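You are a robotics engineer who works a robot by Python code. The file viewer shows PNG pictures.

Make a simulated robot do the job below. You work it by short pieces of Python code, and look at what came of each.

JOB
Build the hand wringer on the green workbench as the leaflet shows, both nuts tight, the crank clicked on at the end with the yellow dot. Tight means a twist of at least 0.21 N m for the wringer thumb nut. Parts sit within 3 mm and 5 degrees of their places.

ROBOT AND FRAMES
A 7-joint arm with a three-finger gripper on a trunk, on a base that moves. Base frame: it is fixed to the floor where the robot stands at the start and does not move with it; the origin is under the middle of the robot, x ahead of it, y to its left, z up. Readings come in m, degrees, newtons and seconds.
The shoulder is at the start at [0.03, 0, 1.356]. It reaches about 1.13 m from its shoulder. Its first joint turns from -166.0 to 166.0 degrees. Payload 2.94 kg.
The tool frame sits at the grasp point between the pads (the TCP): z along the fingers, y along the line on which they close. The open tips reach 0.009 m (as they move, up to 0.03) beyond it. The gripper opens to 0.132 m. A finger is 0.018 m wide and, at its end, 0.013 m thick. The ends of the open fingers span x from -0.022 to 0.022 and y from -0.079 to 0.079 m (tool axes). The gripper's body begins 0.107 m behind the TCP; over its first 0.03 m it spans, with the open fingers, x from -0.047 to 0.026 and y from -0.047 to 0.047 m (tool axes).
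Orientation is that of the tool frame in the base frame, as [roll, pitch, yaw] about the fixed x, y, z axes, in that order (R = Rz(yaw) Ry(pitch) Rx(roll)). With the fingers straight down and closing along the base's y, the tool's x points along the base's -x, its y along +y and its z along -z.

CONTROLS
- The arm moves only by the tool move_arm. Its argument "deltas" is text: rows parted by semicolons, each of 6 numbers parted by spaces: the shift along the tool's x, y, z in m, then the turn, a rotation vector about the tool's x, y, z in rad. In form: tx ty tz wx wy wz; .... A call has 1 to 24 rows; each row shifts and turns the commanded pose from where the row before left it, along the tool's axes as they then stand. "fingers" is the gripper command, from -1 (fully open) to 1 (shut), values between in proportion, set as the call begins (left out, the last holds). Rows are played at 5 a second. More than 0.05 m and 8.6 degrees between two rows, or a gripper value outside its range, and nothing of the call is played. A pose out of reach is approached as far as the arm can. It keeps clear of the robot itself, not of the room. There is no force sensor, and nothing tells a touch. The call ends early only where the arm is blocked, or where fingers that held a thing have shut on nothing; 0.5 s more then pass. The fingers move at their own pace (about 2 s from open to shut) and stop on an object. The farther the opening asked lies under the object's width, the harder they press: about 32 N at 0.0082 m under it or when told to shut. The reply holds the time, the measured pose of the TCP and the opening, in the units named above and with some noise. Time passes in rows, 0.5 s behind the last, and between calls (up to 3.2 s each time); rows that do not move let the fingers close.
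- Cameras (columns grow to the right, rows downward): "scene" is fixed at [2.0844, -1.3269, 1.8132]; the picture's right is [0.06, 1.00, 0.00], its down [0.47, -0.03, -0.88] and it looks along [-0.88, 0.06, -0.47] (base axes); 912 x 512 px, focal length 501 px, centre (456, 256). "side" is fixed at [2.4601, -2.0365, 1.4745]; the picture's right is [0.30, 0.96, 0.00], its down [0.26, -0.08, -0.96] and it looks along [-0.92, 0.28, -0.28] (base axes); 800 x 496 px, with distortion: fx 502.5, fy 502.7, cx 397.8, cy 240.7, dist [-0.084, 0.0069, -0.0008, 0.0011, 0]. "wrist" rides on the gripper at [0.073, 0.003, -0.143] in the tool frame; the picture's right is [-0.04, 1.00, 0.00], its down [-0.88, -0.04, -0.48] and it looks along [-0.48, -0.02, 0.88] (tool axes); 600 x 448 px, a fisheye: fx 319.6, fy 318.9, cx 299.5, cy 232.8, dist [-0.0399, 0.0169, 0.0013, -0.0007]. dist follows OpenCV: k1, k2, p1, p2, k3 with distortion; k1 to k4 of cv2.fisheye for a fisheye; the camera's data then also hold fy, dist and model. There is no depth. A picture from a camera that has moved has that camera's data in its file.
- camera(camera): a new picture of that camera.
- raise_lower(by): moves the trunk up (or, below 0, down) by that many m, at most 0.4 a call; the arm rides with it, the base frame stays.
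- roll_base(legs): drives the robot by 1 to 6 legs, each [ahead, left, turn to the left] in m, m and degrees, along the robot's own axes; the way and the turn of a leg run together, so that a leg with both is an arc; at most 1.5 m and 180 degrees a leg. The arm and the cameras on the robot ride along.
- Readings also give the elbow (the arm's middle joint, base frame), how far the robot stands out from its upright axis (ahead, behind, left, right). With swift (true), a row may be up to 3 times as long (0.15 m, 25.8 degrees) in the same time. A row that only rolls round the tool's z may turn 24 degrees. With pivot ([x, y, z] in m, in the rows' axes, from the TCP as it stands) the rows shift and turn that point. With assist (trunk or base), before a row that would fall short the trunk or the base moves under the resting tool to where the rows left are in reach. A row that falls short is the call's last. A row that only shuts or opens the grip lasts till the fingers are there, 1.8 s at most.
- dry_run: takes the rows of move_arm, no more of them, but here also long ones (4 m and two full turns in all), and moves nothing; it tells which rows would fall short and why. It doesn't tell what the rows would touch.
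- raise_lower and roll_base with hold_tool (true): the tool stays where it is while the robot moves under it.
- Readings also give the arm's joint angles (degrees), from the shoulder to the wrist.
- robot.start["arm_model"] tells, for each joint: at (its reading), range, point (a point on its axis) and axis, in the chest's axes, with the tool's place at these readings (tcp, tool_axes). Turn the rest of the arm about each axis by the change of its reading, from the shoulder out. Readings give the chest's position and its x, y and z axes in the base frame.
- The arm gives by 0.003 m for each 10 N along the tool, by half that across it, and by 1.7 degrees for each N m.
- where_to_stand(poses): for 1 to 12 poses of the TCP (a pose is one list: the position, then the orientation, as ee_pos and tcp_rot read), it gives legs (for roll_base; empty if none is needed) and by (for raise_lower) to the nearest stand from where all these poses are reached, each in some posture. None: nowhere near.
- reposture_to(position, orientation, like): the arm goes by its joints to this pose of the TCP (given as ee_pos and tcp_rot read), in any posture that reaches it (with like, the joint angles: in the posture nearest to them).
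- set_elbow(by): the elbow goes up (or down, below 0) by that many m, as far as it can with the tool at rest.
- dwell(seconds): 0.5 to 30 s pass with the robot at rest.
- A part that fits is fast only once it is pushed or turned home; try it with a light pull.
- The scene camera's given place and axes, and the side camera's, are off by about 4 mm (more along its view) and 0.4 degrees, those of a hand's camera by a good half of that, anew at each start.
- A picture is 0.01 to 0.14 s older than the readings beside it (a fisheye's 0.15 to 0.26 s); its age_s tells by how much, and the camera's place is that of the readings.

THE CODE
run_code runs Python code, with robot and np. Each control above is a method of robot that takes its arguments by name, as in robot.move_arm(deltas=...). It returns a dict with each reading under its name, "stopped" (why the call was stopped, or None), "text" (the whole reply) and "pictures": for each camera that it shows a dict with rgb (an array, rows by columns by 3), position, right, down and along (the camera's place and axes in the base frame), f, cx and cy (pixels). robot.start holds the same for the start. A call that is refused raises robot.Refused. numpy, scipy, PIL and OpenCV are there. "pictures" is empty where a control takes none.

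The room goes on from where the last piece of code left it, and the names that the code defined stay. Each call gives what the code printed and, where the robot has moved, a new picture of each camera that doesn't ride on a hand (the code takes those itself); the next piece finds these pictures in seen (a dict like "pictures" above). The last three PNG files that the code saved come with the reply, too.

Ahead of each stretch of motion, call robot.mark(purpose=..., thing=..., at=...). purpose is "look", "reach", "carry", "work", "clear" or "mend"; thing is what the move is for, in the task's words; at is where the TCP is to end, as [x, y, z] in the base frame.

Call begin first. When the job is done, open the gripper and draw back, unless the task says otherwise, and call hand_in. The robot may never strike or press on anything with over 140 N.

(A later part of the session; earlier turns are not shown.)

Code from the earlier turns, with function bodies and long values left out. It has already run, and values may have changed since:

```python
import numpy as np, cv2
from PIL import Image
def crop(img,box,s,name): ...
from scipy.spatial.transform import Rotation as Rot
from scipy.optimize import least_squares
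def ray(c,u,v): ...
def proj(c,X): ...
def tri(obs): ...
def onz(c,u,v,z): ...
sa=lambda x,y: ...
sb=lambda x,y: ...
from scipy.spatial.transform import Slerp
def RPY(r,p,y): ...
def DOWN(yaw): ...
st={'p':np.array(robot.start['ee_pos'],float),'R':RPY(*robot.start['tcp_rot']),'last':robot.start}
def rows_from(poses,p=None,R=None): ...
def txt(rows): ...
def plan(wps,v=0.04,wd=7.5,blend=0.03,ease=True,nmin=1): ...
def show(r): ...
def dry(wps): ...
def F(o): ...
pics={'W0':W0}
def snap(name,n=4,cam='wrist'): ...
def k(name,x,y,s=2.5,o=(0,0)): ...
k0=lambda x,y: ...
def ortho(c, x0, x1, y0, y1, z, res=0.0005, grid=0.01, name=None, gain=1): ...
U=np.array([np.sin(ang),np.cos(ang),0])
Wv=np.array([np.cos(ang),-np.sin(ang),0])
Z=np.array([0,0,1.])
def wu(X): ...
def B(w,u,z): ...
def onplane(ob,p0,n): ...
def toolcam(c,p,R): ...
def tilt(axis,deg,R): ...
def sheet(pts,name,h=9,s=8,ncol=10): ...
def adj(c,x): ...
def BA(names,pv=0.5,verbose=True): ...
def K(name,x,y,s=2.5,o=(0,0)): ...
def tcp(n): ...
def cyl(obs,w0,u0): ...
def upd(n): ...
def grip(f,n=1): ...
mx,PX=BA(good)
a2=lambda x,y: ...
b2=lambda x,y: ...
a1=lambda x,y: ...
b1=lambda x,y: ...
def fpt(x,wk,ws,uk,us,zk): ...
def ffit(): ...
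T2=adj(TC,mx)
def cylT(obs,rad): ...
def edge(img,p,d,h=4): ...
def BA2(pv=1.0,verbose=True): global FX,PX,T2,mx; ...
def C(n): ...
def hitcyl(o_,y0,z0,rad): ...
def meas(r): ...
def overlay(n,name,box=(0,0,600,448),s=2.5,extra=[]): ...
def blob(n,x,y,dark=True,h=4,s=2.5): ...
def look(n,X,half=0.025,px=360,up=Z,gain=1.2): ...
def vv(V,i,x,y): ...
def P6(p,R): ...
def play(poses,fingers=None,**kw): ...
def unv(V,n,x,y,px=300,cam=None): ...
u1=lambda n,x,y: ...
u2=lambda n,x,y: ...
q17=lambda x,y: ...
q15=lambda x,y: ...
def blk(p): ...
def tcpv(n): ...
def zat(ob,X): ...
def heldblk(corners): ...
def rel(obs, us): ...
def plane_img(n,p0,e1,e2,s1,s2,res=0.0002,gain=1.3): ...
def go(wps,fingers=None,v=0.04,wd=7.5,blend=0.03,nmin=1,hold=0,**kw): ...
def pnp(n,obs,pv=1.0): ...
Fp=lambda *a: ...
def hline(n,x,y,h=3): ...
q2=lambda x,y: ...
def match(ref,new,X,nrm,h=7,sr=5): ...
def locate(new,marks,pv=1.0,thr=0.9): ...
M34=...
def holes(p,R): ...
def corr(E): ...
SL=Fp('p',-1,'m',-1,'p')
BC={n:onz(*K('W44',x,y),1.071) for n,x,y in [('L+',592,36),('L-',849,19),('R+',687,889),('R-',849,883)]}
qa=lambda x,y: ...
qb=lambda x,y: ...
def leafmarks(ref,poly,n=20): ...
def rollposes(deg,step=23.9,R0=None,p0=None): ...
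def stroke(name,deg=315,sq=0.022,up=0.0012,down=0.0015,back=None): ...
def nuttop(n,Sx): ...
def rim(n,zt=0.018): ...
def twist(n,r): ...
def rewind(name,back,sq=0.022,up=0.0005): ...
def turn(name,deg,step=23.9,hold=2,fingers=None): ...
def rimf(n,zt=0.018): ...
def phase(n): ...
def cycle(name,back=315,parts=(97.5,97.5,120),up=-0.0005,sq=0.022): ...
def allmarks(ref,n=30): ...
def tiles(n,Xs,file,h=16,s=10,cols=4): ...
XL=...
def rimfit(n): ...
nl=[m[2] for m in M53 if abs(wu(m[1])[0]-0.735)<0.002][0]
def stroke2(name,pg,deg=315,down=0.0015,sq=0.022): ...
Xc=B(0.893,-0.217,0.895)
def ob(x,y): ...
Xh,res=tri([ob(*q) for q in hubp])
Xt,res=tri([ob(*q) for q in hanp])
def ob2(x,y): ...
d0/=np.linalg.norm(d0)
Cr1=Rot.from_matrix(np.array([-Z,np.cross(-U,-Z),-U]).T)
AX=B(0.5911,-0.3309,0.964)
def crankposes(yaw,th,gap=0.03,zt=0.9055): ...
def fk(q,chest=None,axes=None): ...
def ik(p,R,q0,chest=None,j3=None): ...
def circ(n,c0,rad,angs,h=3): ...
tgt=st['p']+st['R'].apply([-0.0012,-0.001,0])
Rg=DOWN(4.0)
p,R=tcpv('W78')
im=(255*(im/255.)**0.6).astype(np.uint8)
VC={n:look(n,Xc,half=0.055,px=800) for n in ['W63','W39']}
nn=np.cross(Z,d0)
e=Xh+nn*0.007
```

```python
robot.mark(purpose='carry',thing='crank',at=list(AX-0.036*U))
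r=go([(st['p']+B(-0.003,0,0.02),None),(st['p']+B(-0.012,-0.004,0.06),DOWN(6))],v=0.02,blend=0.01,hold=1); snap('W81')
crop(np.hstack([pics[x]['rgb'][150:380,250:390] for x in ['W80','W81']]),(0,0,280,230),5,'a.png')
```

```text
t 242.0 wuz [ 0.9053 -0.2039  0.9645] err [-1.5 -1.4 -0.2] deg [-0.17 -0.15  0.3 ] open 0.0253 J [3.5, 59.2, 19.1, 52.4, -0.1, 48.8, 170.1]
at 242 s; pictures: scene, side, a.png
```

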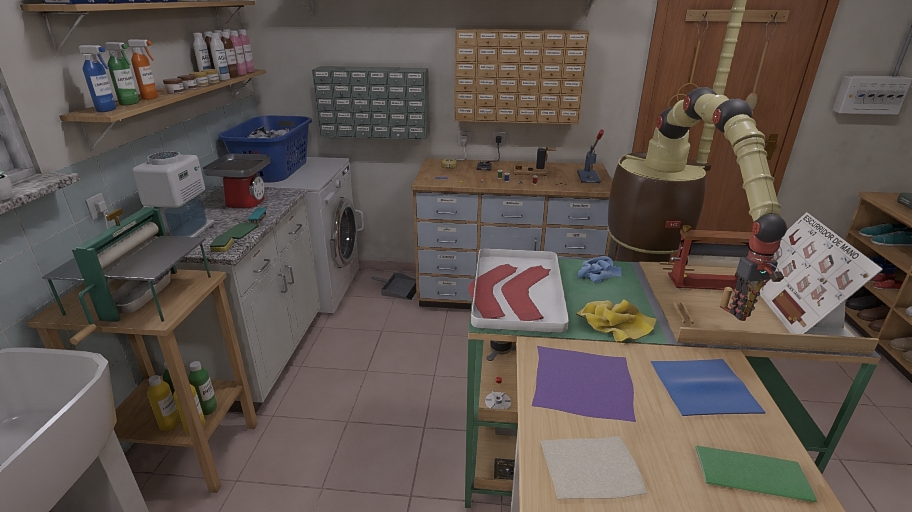

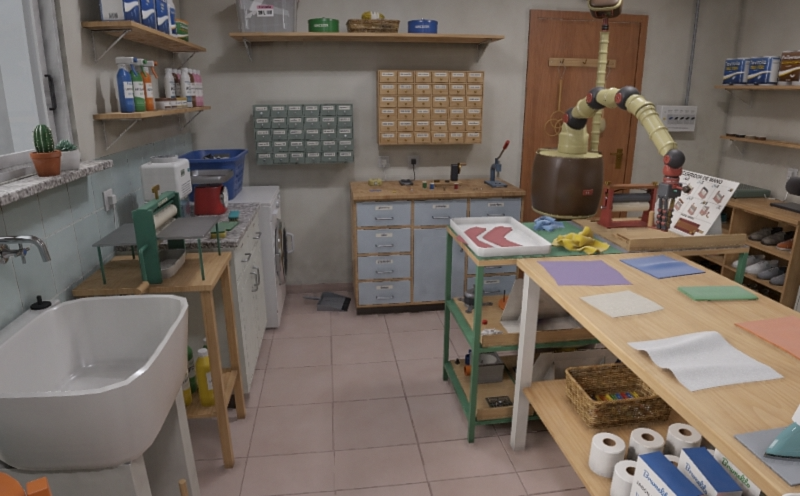

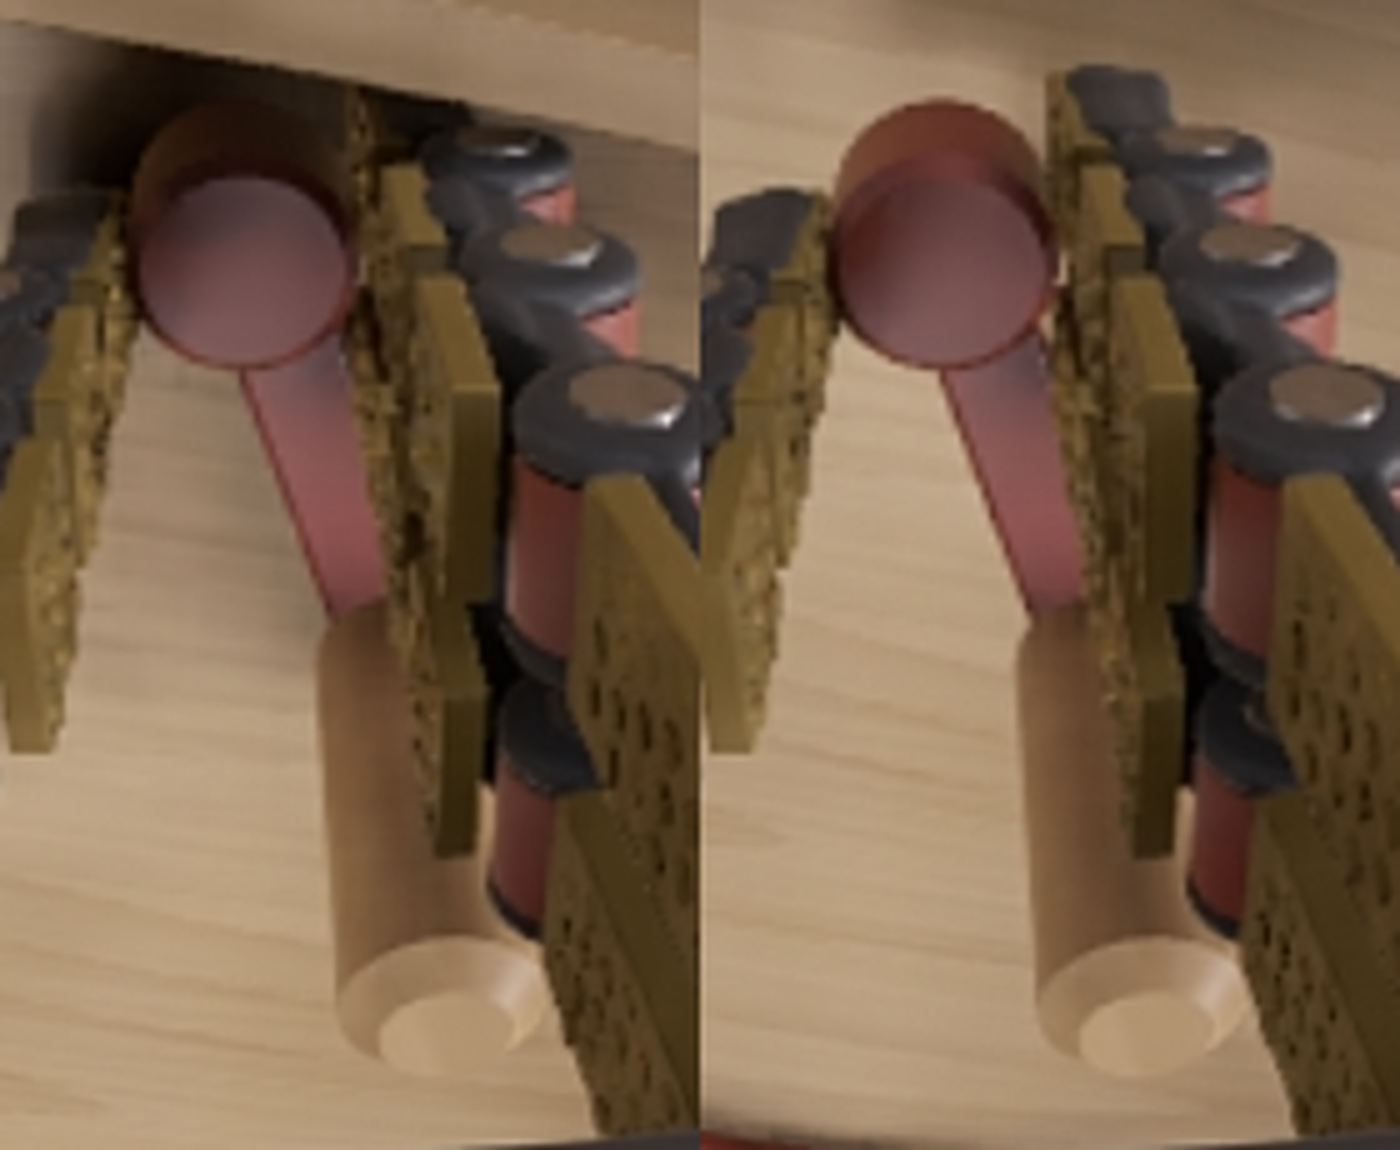

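```python
def intool(px,z): 
    o,d=ray(T2,*px); return o+d*(z-o[2])/d[2]
for zt in (0.013,0.0145,0.016):
    a=intool((298.1,203.1),zt); b=intool((339.1,356.1),zt-0.054); print(zt,a.round(4),b.round(4),np.linalg.norm((a-b)[:2]).round(4))
HT=intool((298.1,203.1),0.0145); KT=intool((339.1,356.1),0.0145-0.054)
# front rim of the hub (socket face) silhouette
pts=circ('W81',(297.3,189.5),(20.5,20),range(-160,-19,10))
for zz in (0.035,0.0365):
    P=np.array([intool(q,zz) for q in pts]); s=least_squares(lambda x:np.linalg.norm(P[:,:2]-x[:2],axis=1)-x[2],[0,0,0.012],loss='soft_l1',f_scale=0.0002); print('front rim',zz,s.x.round(4),P[:,0].max().round(4))
pts=circ('W81',(298.1,202.5),(23,21),range(75,181,10))
P=np.array([intool(q,0.016) for q in pts]); print(np.linalg.norm(P[:,:2]-HT[:2],axis=1).round(4))
dt=(KT-HT)*[1,1,0]; dt/=np.linalg.norm(dt); at=np.array([0,0,-1.]); CrT=Rot.from_matrix(np.array([dt,np.cross(at,dt),at]).T)
Rf=Cr1*CrT.inv(); ST=HT+[0,0,0.022]
hov=AX-0.03*U-Rf.apply(ST); print(wu(hov),wu(Rf.apply([1,0,0])))
sl=Slerp([0,1],Rot.concatenate([st['R'],Rf])); print(np.degrees((st['R'].inv()*Rf).magnitude()))
wps=[(B(0.77,-0.37,1.02),sl(0.5)),(B(0.615,-0.405,0.985),sl(0.95)),(hov,Rf)]
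ps=plan(wps,0.035,7,0.05); q=np.array(st['last']['joint angles'])
for p,R in ps:
    q,e=ik(p,R,q); print(wu(p),'sock',wu(p+R.apply(ST)),'armend',wu(p+R.apply(ST+dt*0.075)),'wrist',wu(p+R.apply([0,0,-0.268])),q.round(0))
print(robot.dry_run(deltas=txt(rows_from(ps)))['text'])
```

```text
0.013 [0.0047 0.0001 0.013 ] [-0.0555  0.0181 -0.041 ] 0.0628
0.0145 [0.0041 0.0001 0.0145] [-0.0574  0.0183 -0.0395] 0.0641
0.016 [0.0034 0.     0.016 ] [-0.0592  0.0185 -0.038 ] 0.0653
front rim 0.035 [ 0.0037 -0.0002  0.013 ] 0.017
front rim 0.0365 [ 0.0031 -0.0002  0.0131] 0.0165
[0.0135 0.0133 0.0132 0.0134 0.0134 0.0132 0.0133 0.0131 0.0116 0.0132
 0.0129]
[ 0.5899 -0.3974  0.9601] [0.2842 0.     0.9588]
103.588811231516
[ 0.898  -0.2132  0.9683] sock [ 0.9028 -0.2104  0.932 ] armend [ 0.8403 -0.2517  0.9285] wrist [ 0.8913 -0.2256  1.2359] [  5.  58.  18.  57.   4.  45. 164.]
[ 0.8804 -0.2348  0.9754] sock [ 0.8868 -0.2284  0.9398] armend [ 0.8268 -0.2721  0.9293] wrist [ 0.8615 -0.2722  1.2401] [  9.  53.  20.  64.  13.  39. 151.]
[ 0.8628 -0.2563  0.9825] sock [ 0.8705 -0.2464  0.948 ] armend [ 0.8135 -0.2918  0.9305] wrist [ 0.8331 -0.319   1.2414] [ 13.  49.  22.  70.  25.  36. 134.]
[ 0.8452 -0.2779  0.9896] sock [ 0.8541 -0.2644  0.9566] armend [ 0.8004 -0.3108  0.9321] wrist [ 0.8064 -0.3656  1.2399] [ 17.  47.  23.  74.  36.  36. 117.]
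[ 0.8276 -0.2995  0.9967] sock [ 0.8373 -0.2826  0.9656] armend [ 0.7875 -0.329   0.9342] wrist [ 0.7814 -0.4117  1.2357] [ 21.  45.  24.  77.  46.  38. 101.]
[ 0.81   -0.321   1.0038] sock [ 0.8203 -0.3009  0.9749] armend [ 0.7745 -0.3465  0.9369] wrist [ 0.7584 -0.4571  1.2289] [26. 45. 24. 78. 53. 43. 88.]
[ 0.7923 -0.3425  1.0108] sock [ 0.803  -0.3192  0.9845] armend [ 0.7616 -0.3633  0.9401] wrist [ 0.7372 -0.5011  1.2197] [30. 45. 25. 79. 57. 49. 79.]
[ 0.7736 -0.36    1.015 ] sock [ 0.7843 -0.3339  0.9914] armend [ 0.7475 -0.3756  0.9411] wrist [ 0.7169 -0.5398  1.2055] [34. 47. 25. 79. 59. 55. 71.]
[ 0.7534 -0.372   1.0152] sock [ 0.7638 -0.3434  0.9946] armend [ 0.7317 -0.382   0.9389] wrist [ 0.6972 -0.5712  1.1854] [37. 49. 24. 79. 60. 61. 64.]
[ 0.7317 -0.3787  1.0113] sock [ 0.7415 -0.3478  0.994 ] armend [ 0.7143 -0.3826  0.9334] wrist [ 0.6779 -0.5952  1.1598] [40. 51. 24. 78. 60. 67. 57.]
[ 0.7095 -0.3837  1.0063] sock [ 0.7185 -0.3509  0.9924] armend [ 0.6961 -0.3812  0.9276] wrist [ 0.6602 -0.6154  1.1316] [43. 54. 24. 77. 60. 73. 52.]
[ 0.6874 -0.3887  1.0013] sock [ 0.6953 -0.3543  0.9909] armend [ 0.6777 -0.3795  0.9225] wrist [ 0.6444 -0.6331  1.1024] [45. 58. 24. 76. 59. 79. 47.]
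[ 0.6652 -0.3937  0.9963] sock [ 0.6718 -0.3582  0.9895] armend [ 0.6589 -0.3778  0.9183] wrist [ 0.6304 -0.6482  1.0726] [47. 62. 23. 74. 57. 85. 42.]
[ 0.643  -0.3987  0.9913] sock [ 0.6481 -0.3624  0.9881] armend [ 0.6396 -0.3759  0.9148] wrist [ 0.6181 -0.6606  1.0424] [48. 66. 22. 72. 55. 91. 38.]
[ 0.6208 -0.4032  0.9857] sock [ 0.6241 -0.3667  0.986 ] armend [ 0.6199 -0.3737  0.9114] wrist [ 0.6074 -0.6697  1.0116] [50. 70. 22. 70. 53. 96. 34.]
[ 0.598  -0.3999  0.9681] sock [ 0.5997 -0.3633  0.9712] armend [ 0.5987 -0.365   0.8962] wrist [ 0.5946 -0.6678  0.9743] [ 50.  74.  21.  68.  51. 100.  30.]
[ 0.5899 -0.3974  0.9601] sock [ 0.5911 -0.3609  0.964 ] armend [ 0.5911 -0.3609  0.889 ] wrist [ 0.5899 -0.6654  0.9601] [ 50.  76.  21.  67.  50. 101.  29.]
every row is in reach
at 242 s; pictures: scene, side
```

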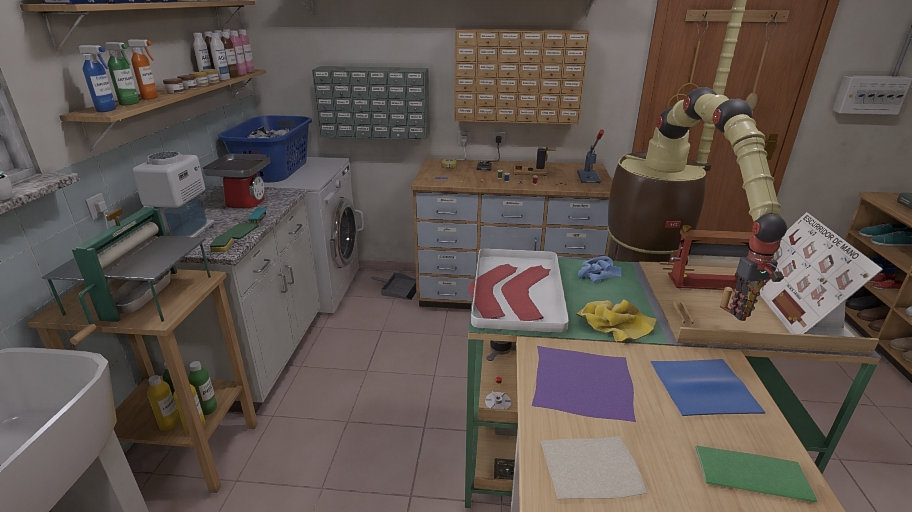

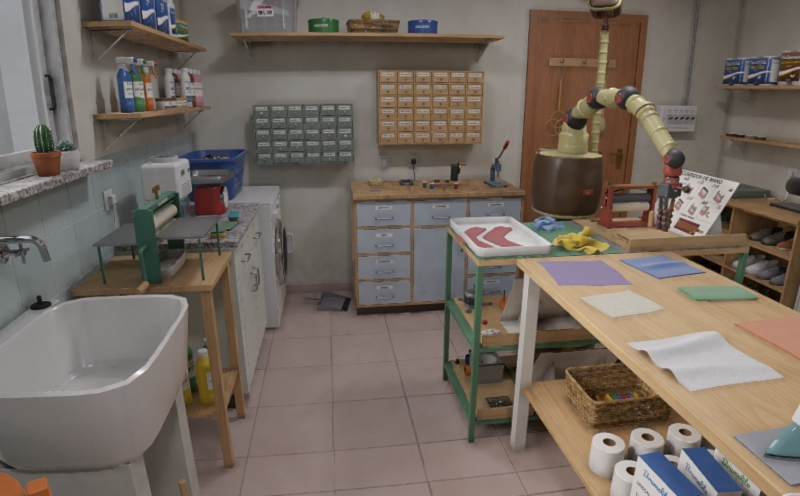

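```python
ST=np.array([0.0035,-0.0001,0.0365]); hov=AX-0.03*U-Rf.apply(ST)+0.002*Z
wps=[(B(0.77,-0.37,1.02),sl(0.5)),(B(0.615,-0.405,0.985),sl(0.95)),(hov,Rf)]
r=go(wps,v=0.028,wd=6,blend=0.05,hold=3)
snap('W82',n=6); snap('S15',n=8,cam='scene'); snap('D5',n=8,cam='side')
overlay('W82','a.png',extra=XL+[BC['L-'],SL])
crop(pics['S15']['rgb'],(540,190,780,350),5,'b.png'); crop(pics['D5']['rgb'],(500,140,700,270),6,'c.png')
```

```text
t 247.1 wuz [ 0.5909 -0.3984  0.9626] err [ 0.7 -1.  -0. ] deg [ 0.03  0.19 -0.1 ] open 0.0253 J [50.0, 67.6, 38.6, 54.2, 51.1, 102.6, 31.6]
at 247 s; pictures: scene, side, a.png, b.png, c.png
```

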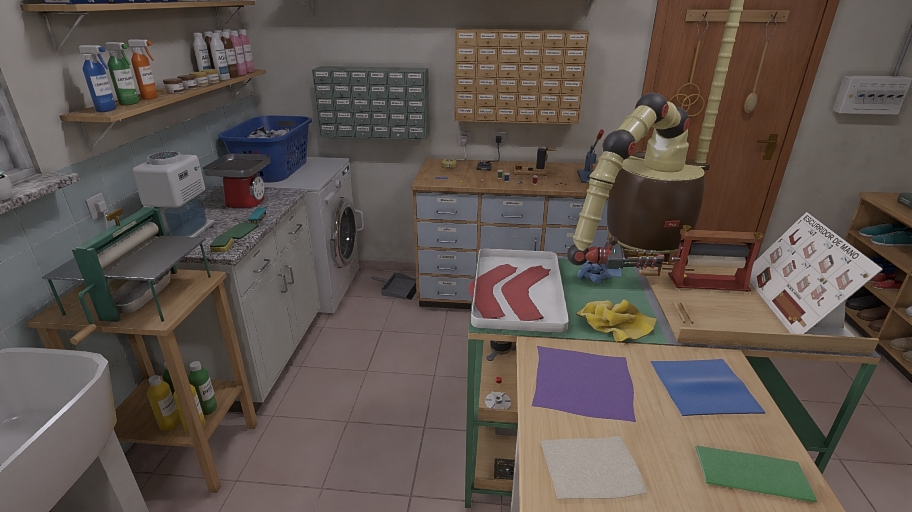

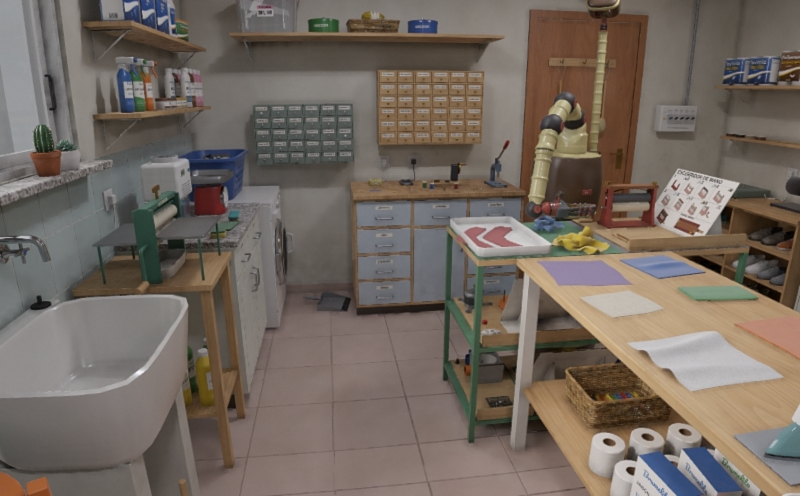

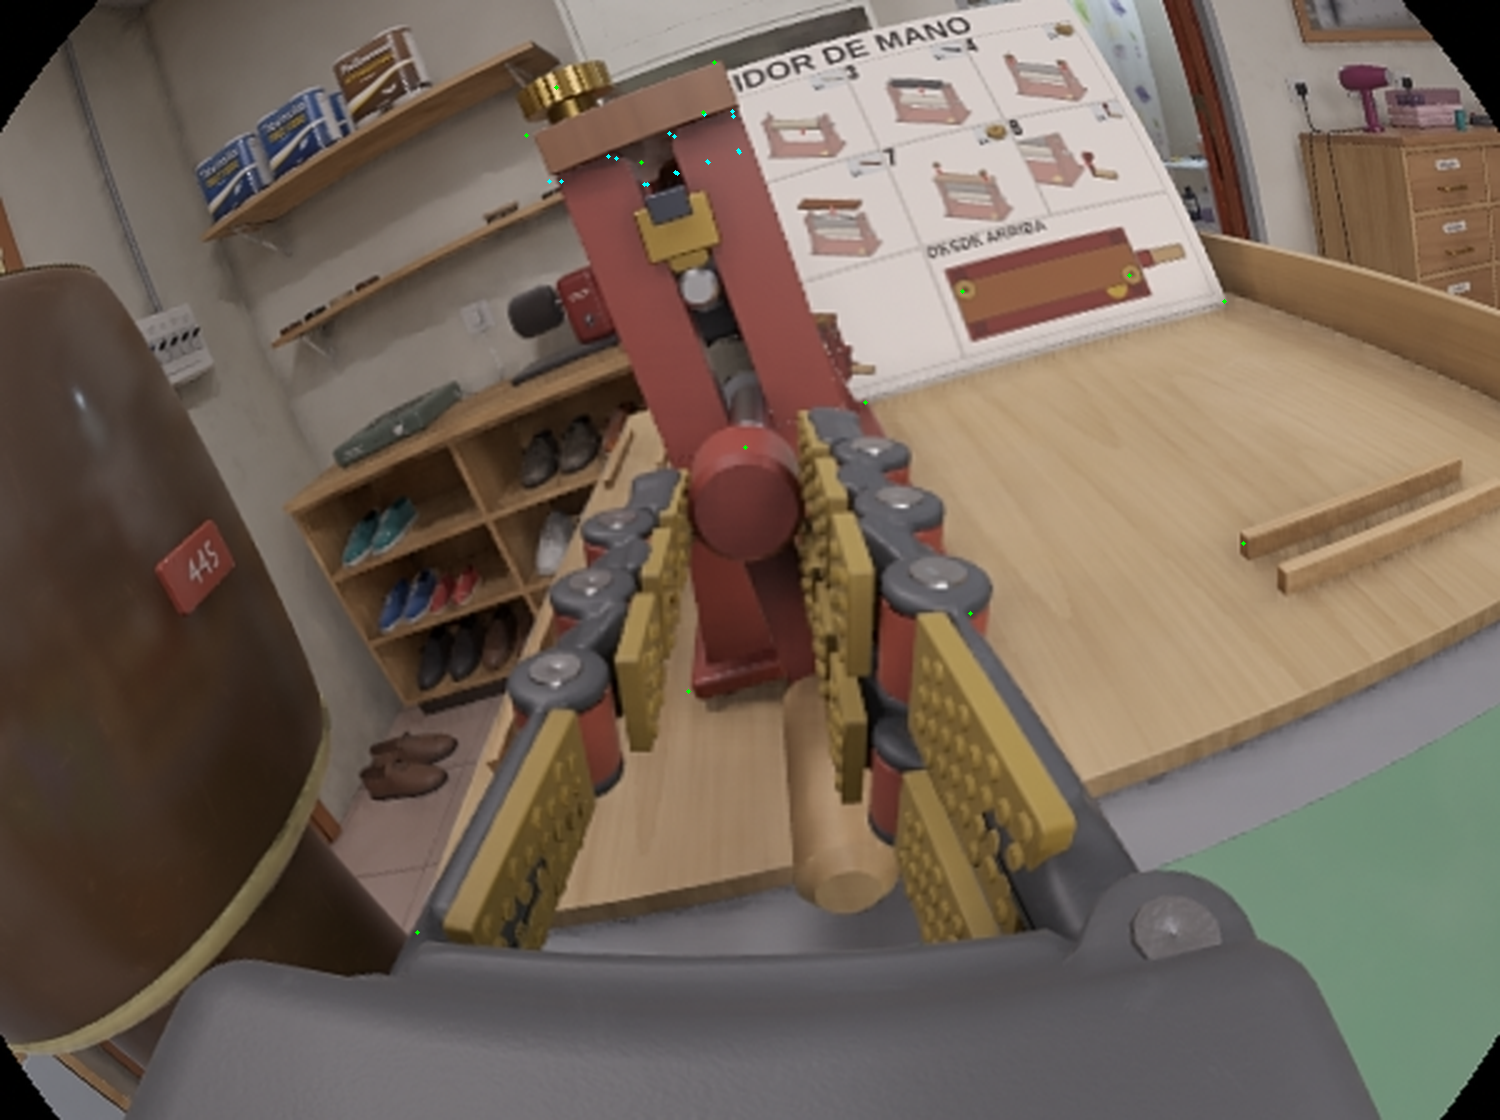

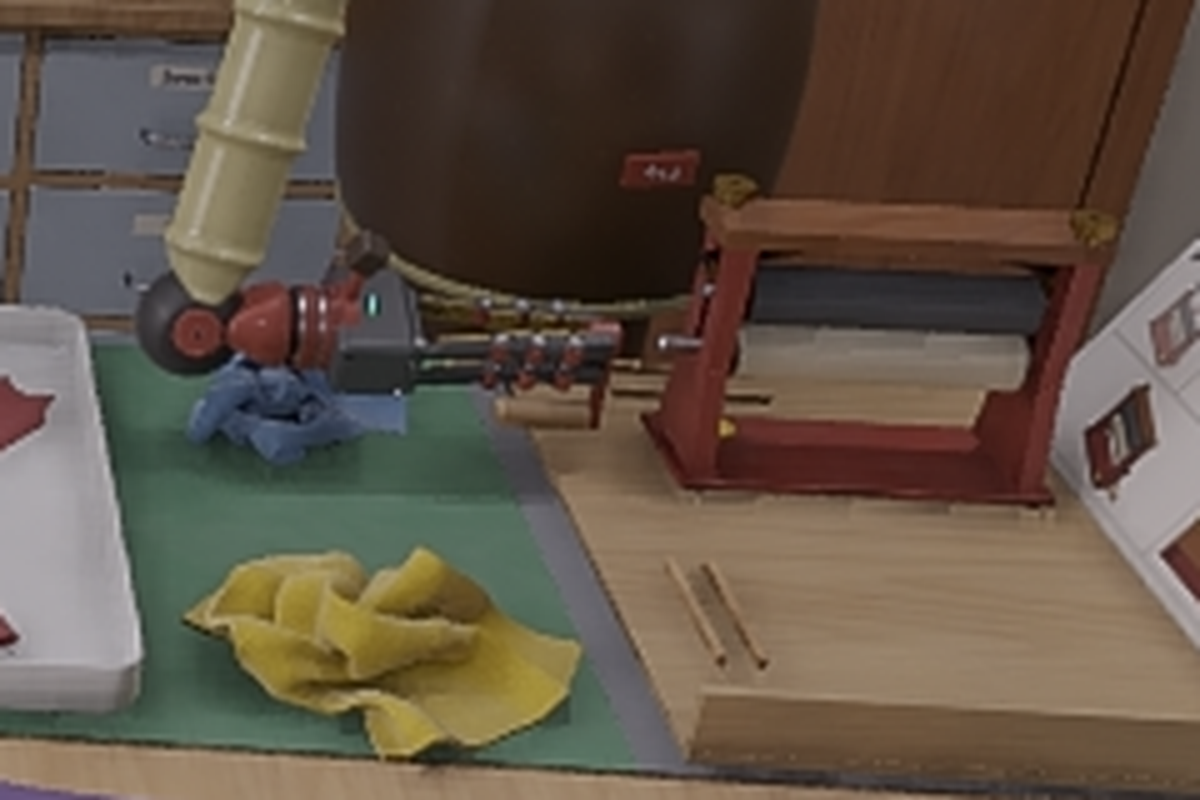

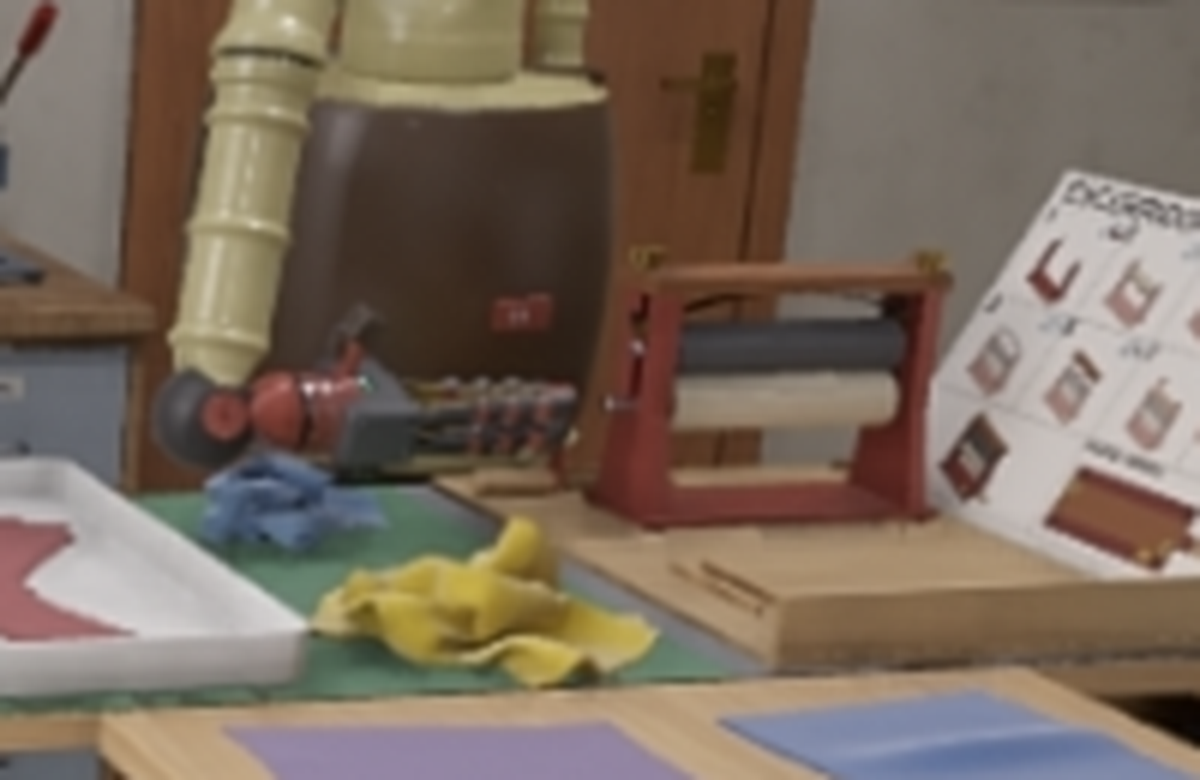

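```python
im=pics['W82']['rgb']; im2=(255*(im/255.)**0.7).astype(np.uint8)
crop(im2,(200,15,360,235),6,'a.png')
XL2=[BC['L+'],BC['L-'],PX['baseLL'],PX['baseRH'],PX['nutpic'],PX['nutpic2'],PX['leafBR'],M34[5][1],M34[4][1],M34[7][1],BC['L+']-0.015*Z,BC['L-']-0.015*Z]
tk=tiles('W82',XL2,'b.png')
crop(np.hstack([pics['S15']['rgb'][243:278,645:695],pics['D5']['rgb'][190:225,575:625]]),(0,0,100,35),16,'c.png')
```

```text
at 247 s; pictures: a.png, b.png, c.png
```

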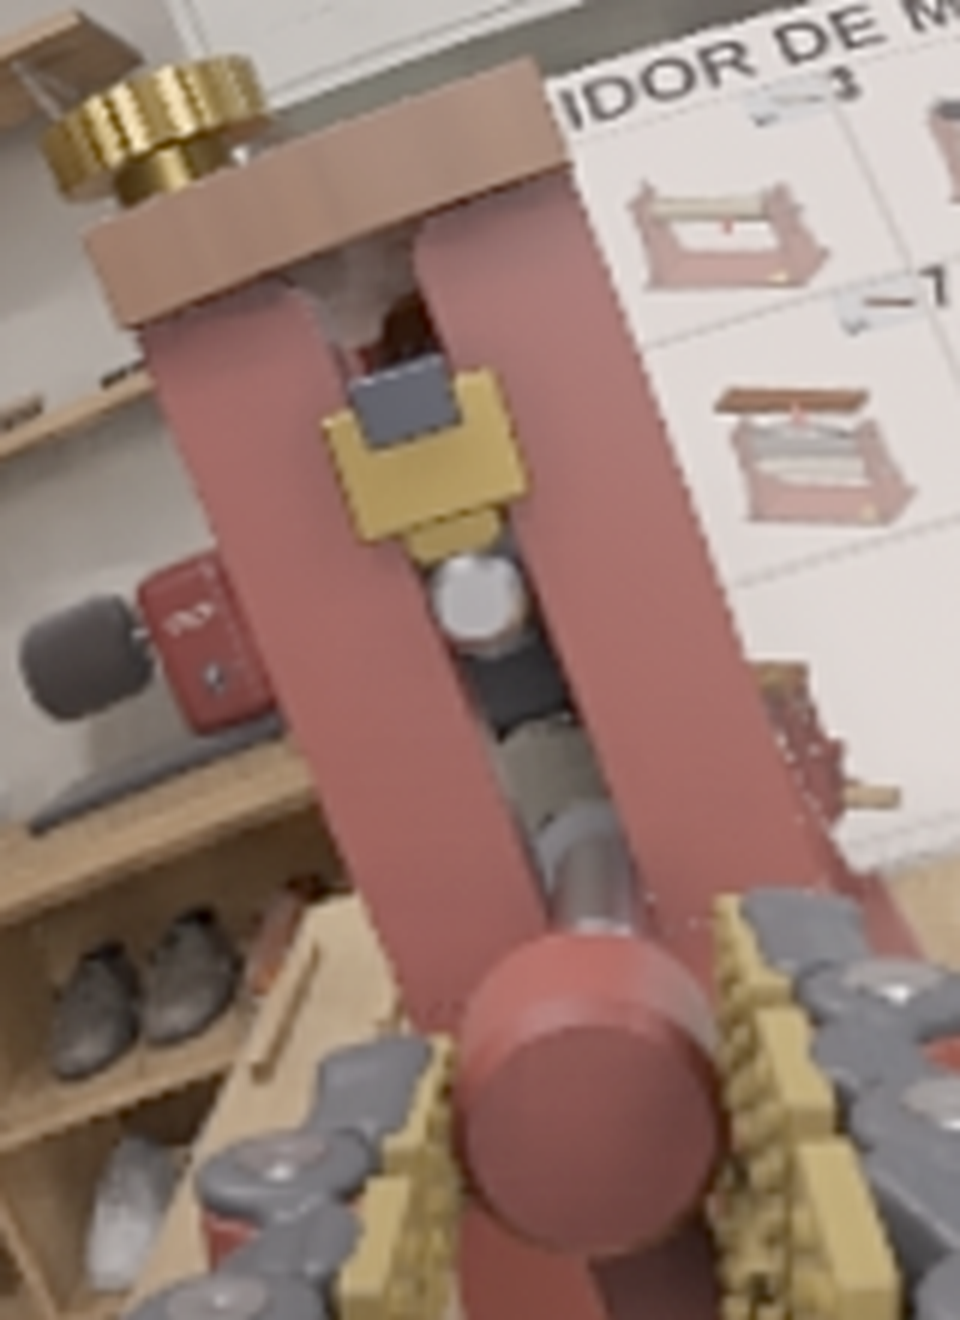

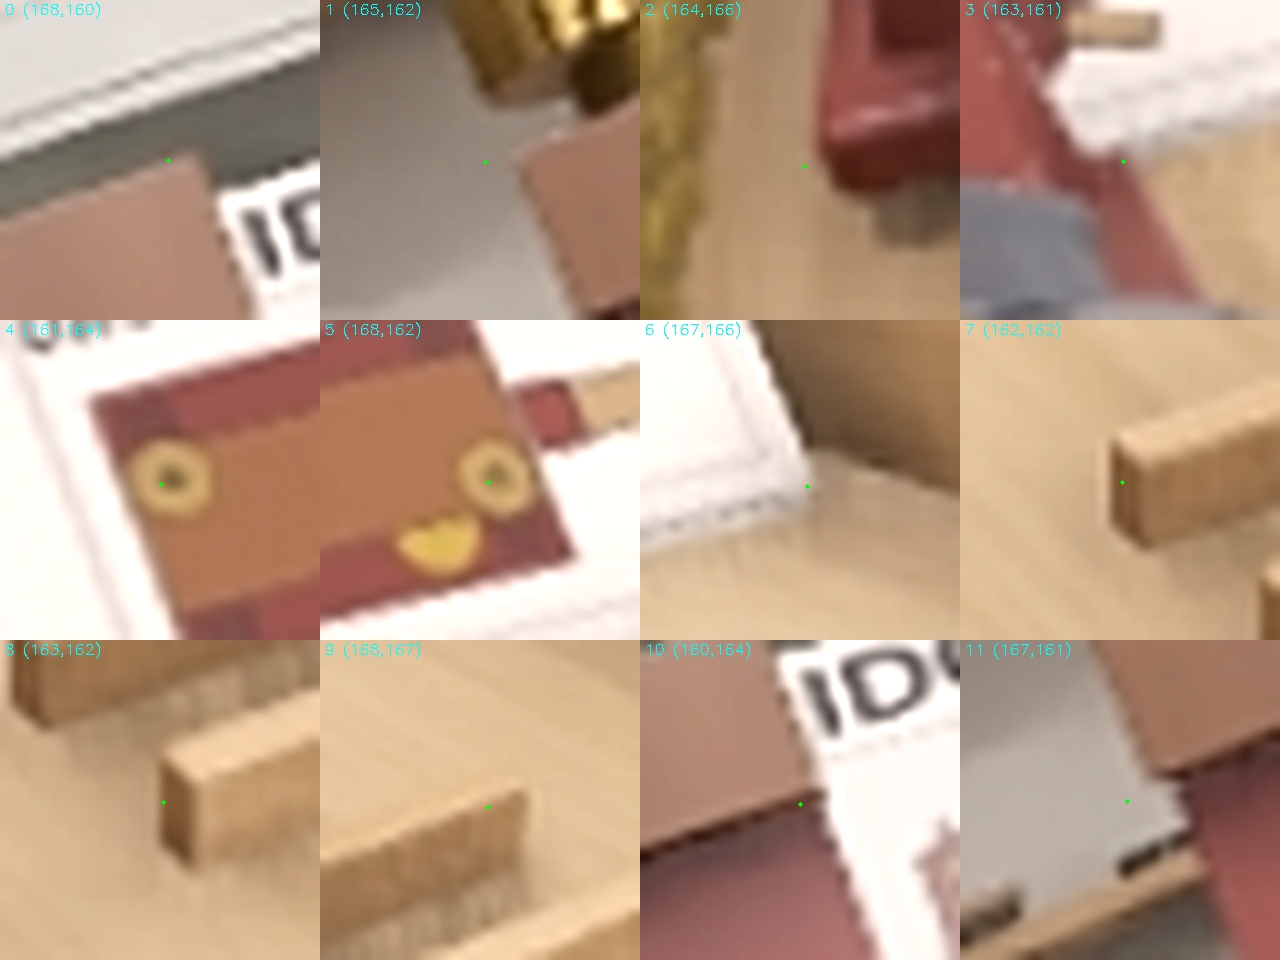

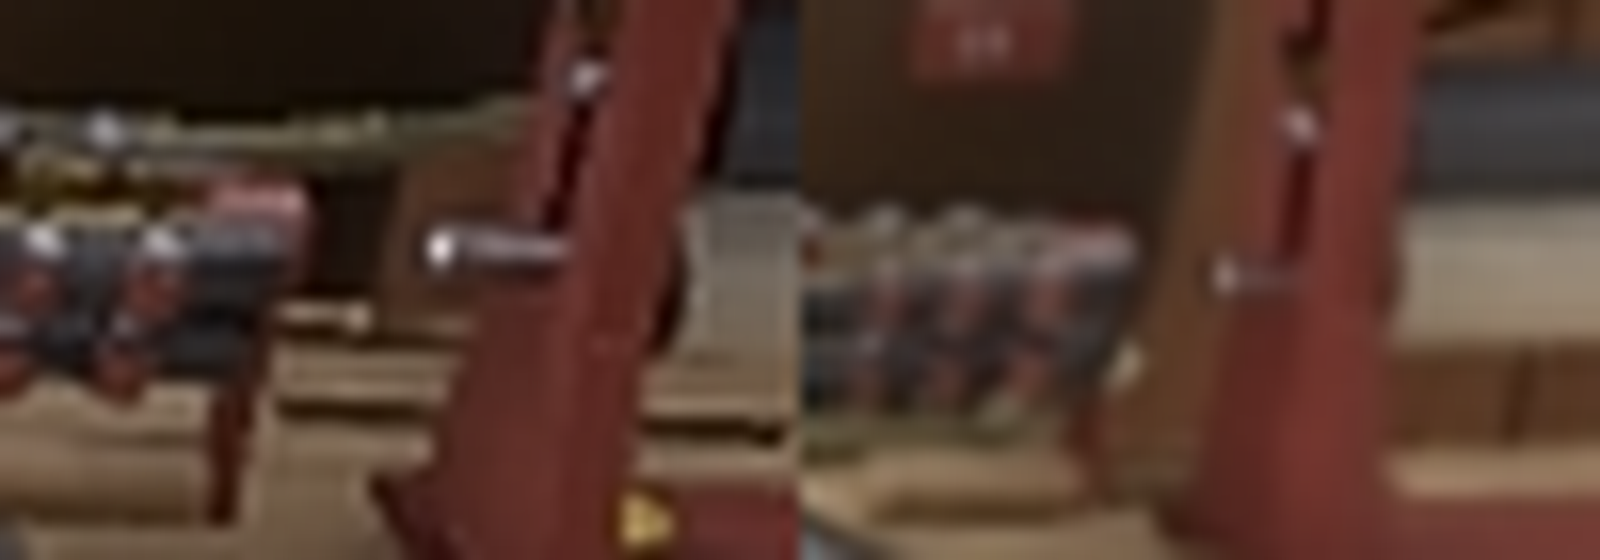

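```python
obs=[(XL2[0],tk(196,149)),(XL2[1],tk(512,156)),(XL2[2],tk(815,150)),(XL2[3],tk(1134,160)),(XL2[4],tk(172,478)),(XL2[5],tk(496,478)),(XL2[6],tk(818,484)),(XL2[10],tk(828,783)),(XL2[11],tk(1152,777))]
p,R=pnp('W82',obs,pv=1.5); print(wu(p),np.degrees((R*st['R'].inv()).as_rotvec()).round(2),'socket',wu(p+R.apply(ST)))
Kc=lambda x,y:K('W82',x,y,6,(200,15))
for uu in (-0.283,-0.286,-0.289): print('root top',wu(onplane(Kc(586,838),B(0,uu,0),U)),'ring top',wu(onplane(Kc(580,803),B(0,uu,0),U)))
print('grey end',wu(onplane(Kc(474,598),B(0,-0.307,0),U)))
print('slot edges',wu(onplane(Kc(497,755),B(0,-0.3048,0),U)),wu(onplane(Kc(582,725),B(0,-0.3048,0),U)),wu(onplane(Kc(540,885),B(0,-0.3048,0),U)),wu(onplane(Kc(627,855),B(0,-0.3048,0),U)))
print('outer edges',wu(onplane(Kc(328,830),B(0,-0.3048,0),U)),wu(onplane(Kc(715,570),B(0,-0.3048,0),U)))
print('axle sides',wu(onz(*Kc(556,900),0.964)),wu(onz(*Kc(638,915),0.964)))
print('tip top',wu(onplane(Kc(590,926),B(0,-0.329,0),U)))
# axle seen from above in W65
Image.fromarray(np.hstack([plane_img(n,B(0.571,-0.345,0.964),U,Wv,0.04,0.04,res=0.0001) for n in ['W65','W66','W71a']])).save('a.png')
c=C('W82'); s=14; x0,y0=275,138
im=np.array(Image.fromarray(im2[y0:y0+50,x0:x0+50]).resize((50*s,50*s),Image.LANCZOS)); im_=im.copy()
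for uu in (-0.286,-0.3048,-0.329):
    for a in np.radians(range(-10,191,10)):
        q=(proj(c,B(0.5911+0.006*np.cos(a),uu,0.964+0.006*np.sin(a)))+.5-[x0,y0])*s; cv2.circle(im,(int(q[0]),int(q[1])),1,(0,255,0),-1)
Image.fromarray(np.hstack([im_,im])).save('b.png')
crop(np.hstack([pics[x]['rgb'][150:380,250:390] for x in ['W81','W82']]),(0,0,280,230),5,'c.png')
```

```text
W82 pnp [-1.4  1.1 -0.1 -1.2  0.1 -3.3] [-0.  -0.4 -0.1 -1.3  0.3  0.  -0.  -0.7  0.   0.1  0.2  0.2 -0.3  0.1
 -0.2  0.6  0.   0.4]
[ 0.5898 -0.4004  0.9634] [-0.07  0.03 -0.18] socket [ 0.5908 -0.3639  0.9667]
root top [ 0.5907 -0.283   0.9685] ring top [ 0.5916 -0.283   0.9736]
root top [ 0.5909 -0.286   0.9692] ring top [ 0.5918 -0.286   0.9743]
root top [ 0.5912 -0.289   0.97  ] ring top [ 0.5921 -0.289   0.9749]
grey end [ 0.5901 -0.307   1.0083]
slot edges [ 0.5856 -0.3048  0.9879] [ 0.597  -0.3048  0.9881] [ 0.5849 -0.3048  0.9697] [ 0.5968 -0.3048  0.9699]
outer edges [ 0.5617 -0.3048  0.9861] [ 0.6191 -0.3048  1.0018]
axle sides [ 0.5848 -0.2932  0.964 ] [ 0.5961 -0.3128  0.964 ]
tip top [ 0.5916 -0.329   0.9692]
at 247 s; pictures: a.png, b.png, c.png
```

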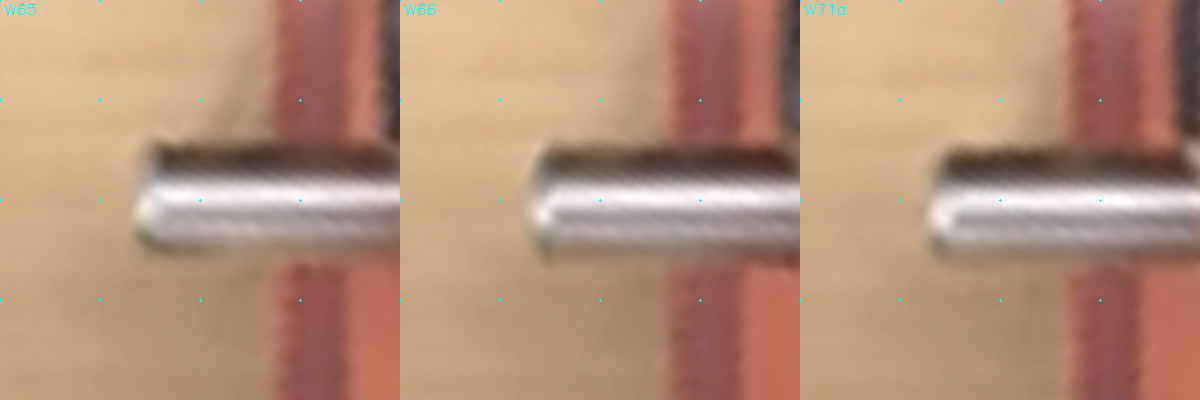

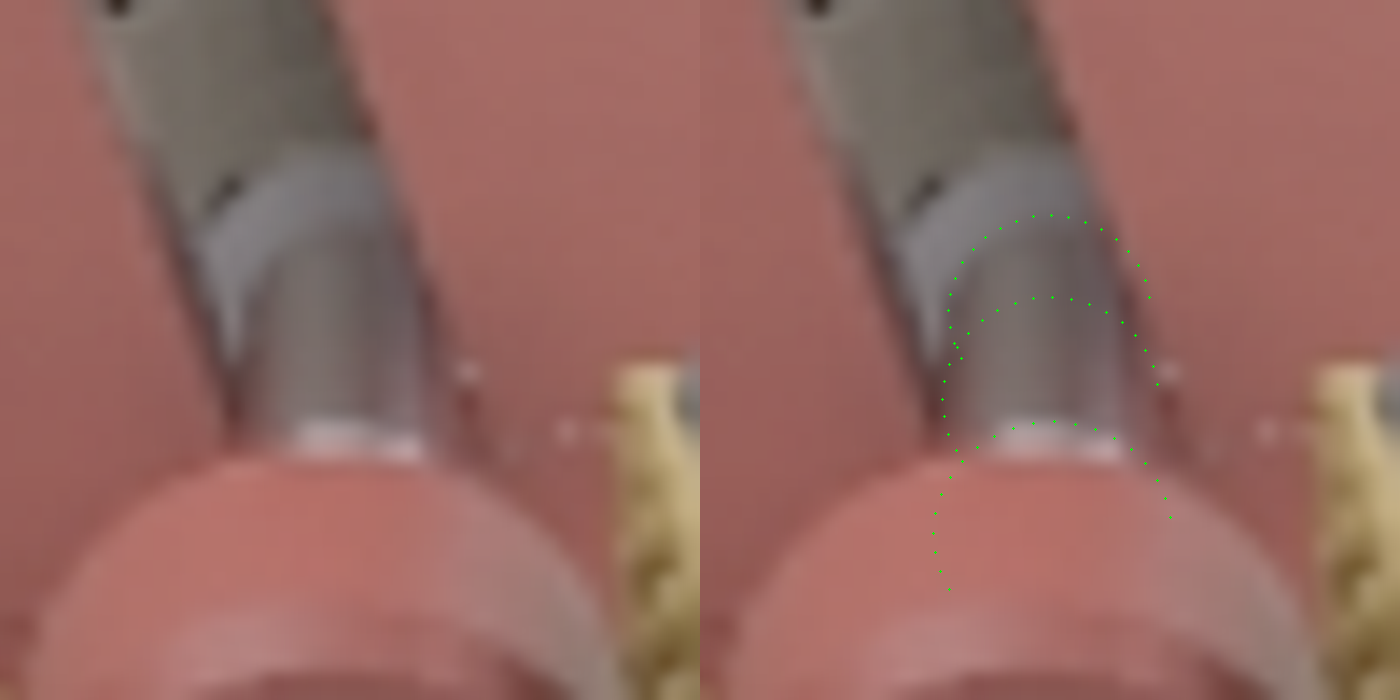

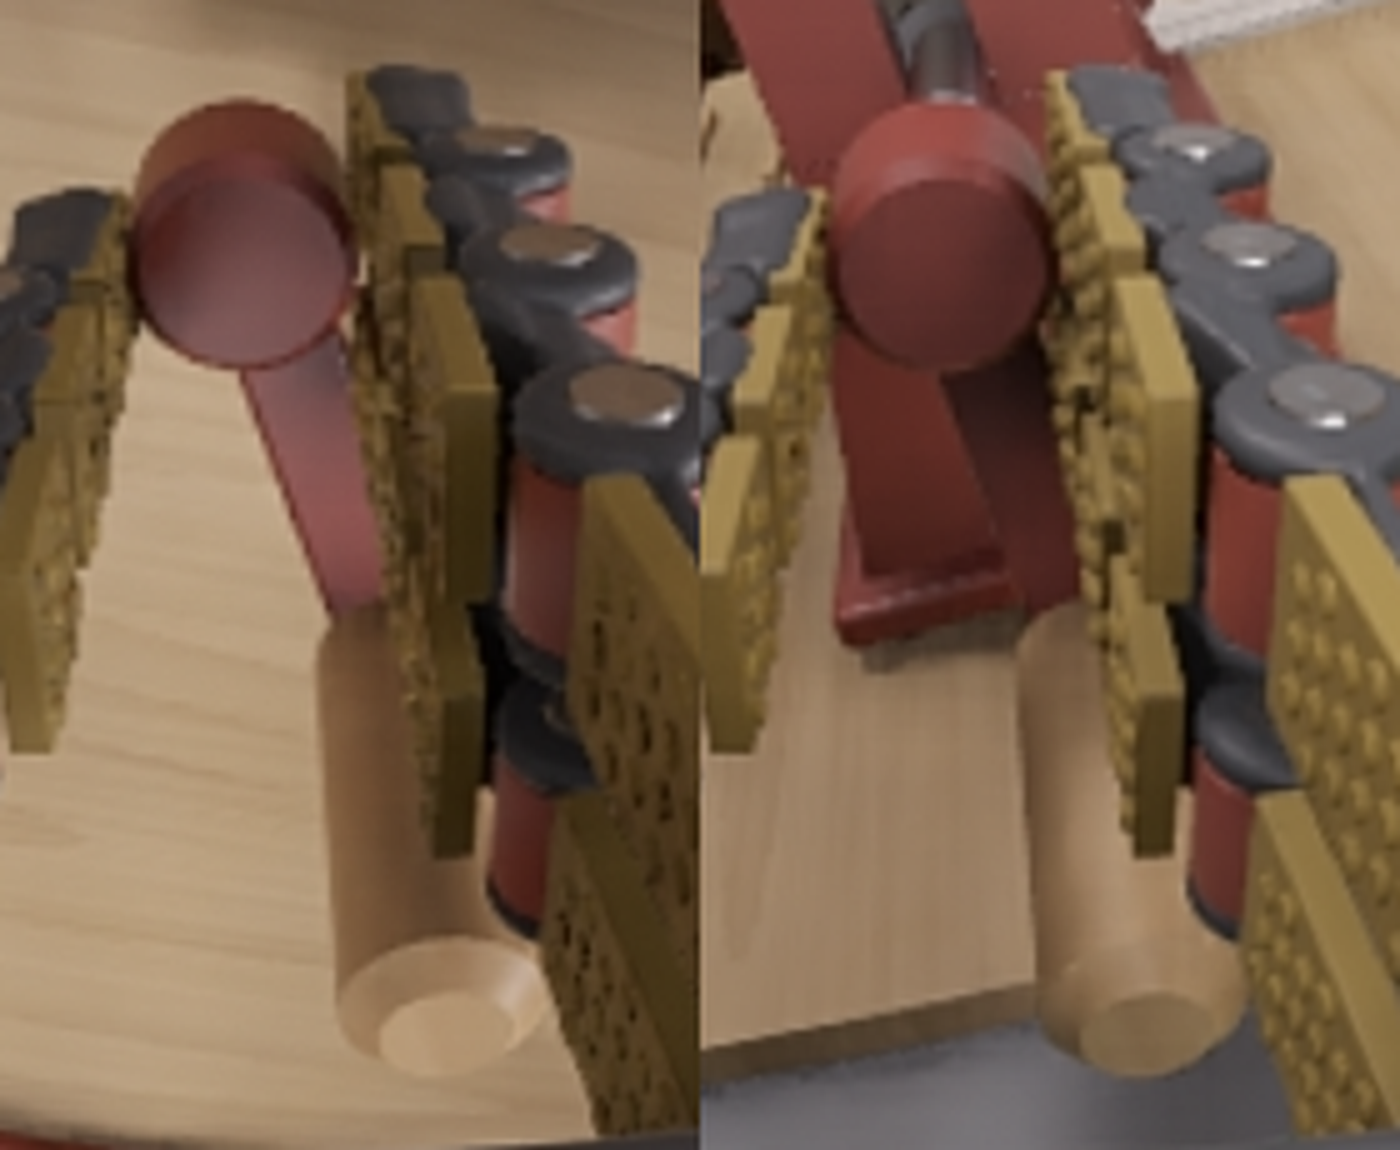

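```python
AX=B(0.5909,-0.3315,0.9639)
M82=[('W82',onplane(Kc(x,y),B(0,uu,0),U),U) for x,y,uu in [(532,57,-0.3127),(84,232,-0.3127),(574,160,-0.3127),(124,328,-0.3127),(325,420,-0.308),(362,540,-0.308),(528,490,-0.308),(494,372,-0.308),(474,598,-0.307)]]
M82+=[('W82',PX['baseLL'],U)]
MF82=list(M82)
ML82=[('W82',X,nl) for X in [PX['nutpic'],PX['nutpic2'],PX['leafBR']]]+[('W82',onplane(K('W82',x,y),PX['nutpic'],nl),nl) for x,y in [(1015,128),(970,47),(1087,160),(890,158),(1063,30),(850,73)]]
ML82+=[('W82',onz(*K('W82',x,y),0.874),U) for x,y in [(1246,548),(1285,580),(1457,468)]]
tgt=st['p']+B(0.0001,0.029,-0.0028)
r=go([(tgt,None)],v=0.012,hold=3); snap('W83',n=6)
p,R=locate('W83',MF82+ML82,pv=1.5); print(wu(p),'socket-axle',wu(p+R.apply(ST)-AX))
crop(pics['W83']['rgb'],(200,0,400,240),5,'a.png')
snap('S16',n=8,cam='scene'); snap('D6',n=8,cam='side')
crop(np.hstack([pics['S16']['rgb'][243:278,645:695],pics['D6']['rgb'][190:225,575:625]]),(0,0,100,35),16,'c.png')
```

```text
t 248.6 wuz [ 0.5908 -0.3678  0.9612] err [0.5 0.6 1.4] deg [ 0.03  0.29 -0.2 ] open 0.0253 J [47.7, 66.0, 40.3, 56.6, 53.0, 100.4, 30.0]
17 of 22
W83 pnp [-0.6  0.8 -1.6 -2.5  0.3 -1.2] [-1.9 -5.4 -0.4 -0.   0.2  0.1  0.2  0.2  0.3  0.7  0.1 -0.2 -0.1 -0.1
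 -0.   0.   0.   0.  -0.1  0.1  0.   0.   0.  -0.   0.1  0.2 -0.1  0.
  0.  -0.2  0.  -0.1  0.  -0.1]
[ 0.5912 -0.369   0.9615] socket-axle [ 0.0013 -0.001   0.0009]
at 249 s; pictures: scene, side, a.png, c.png
```

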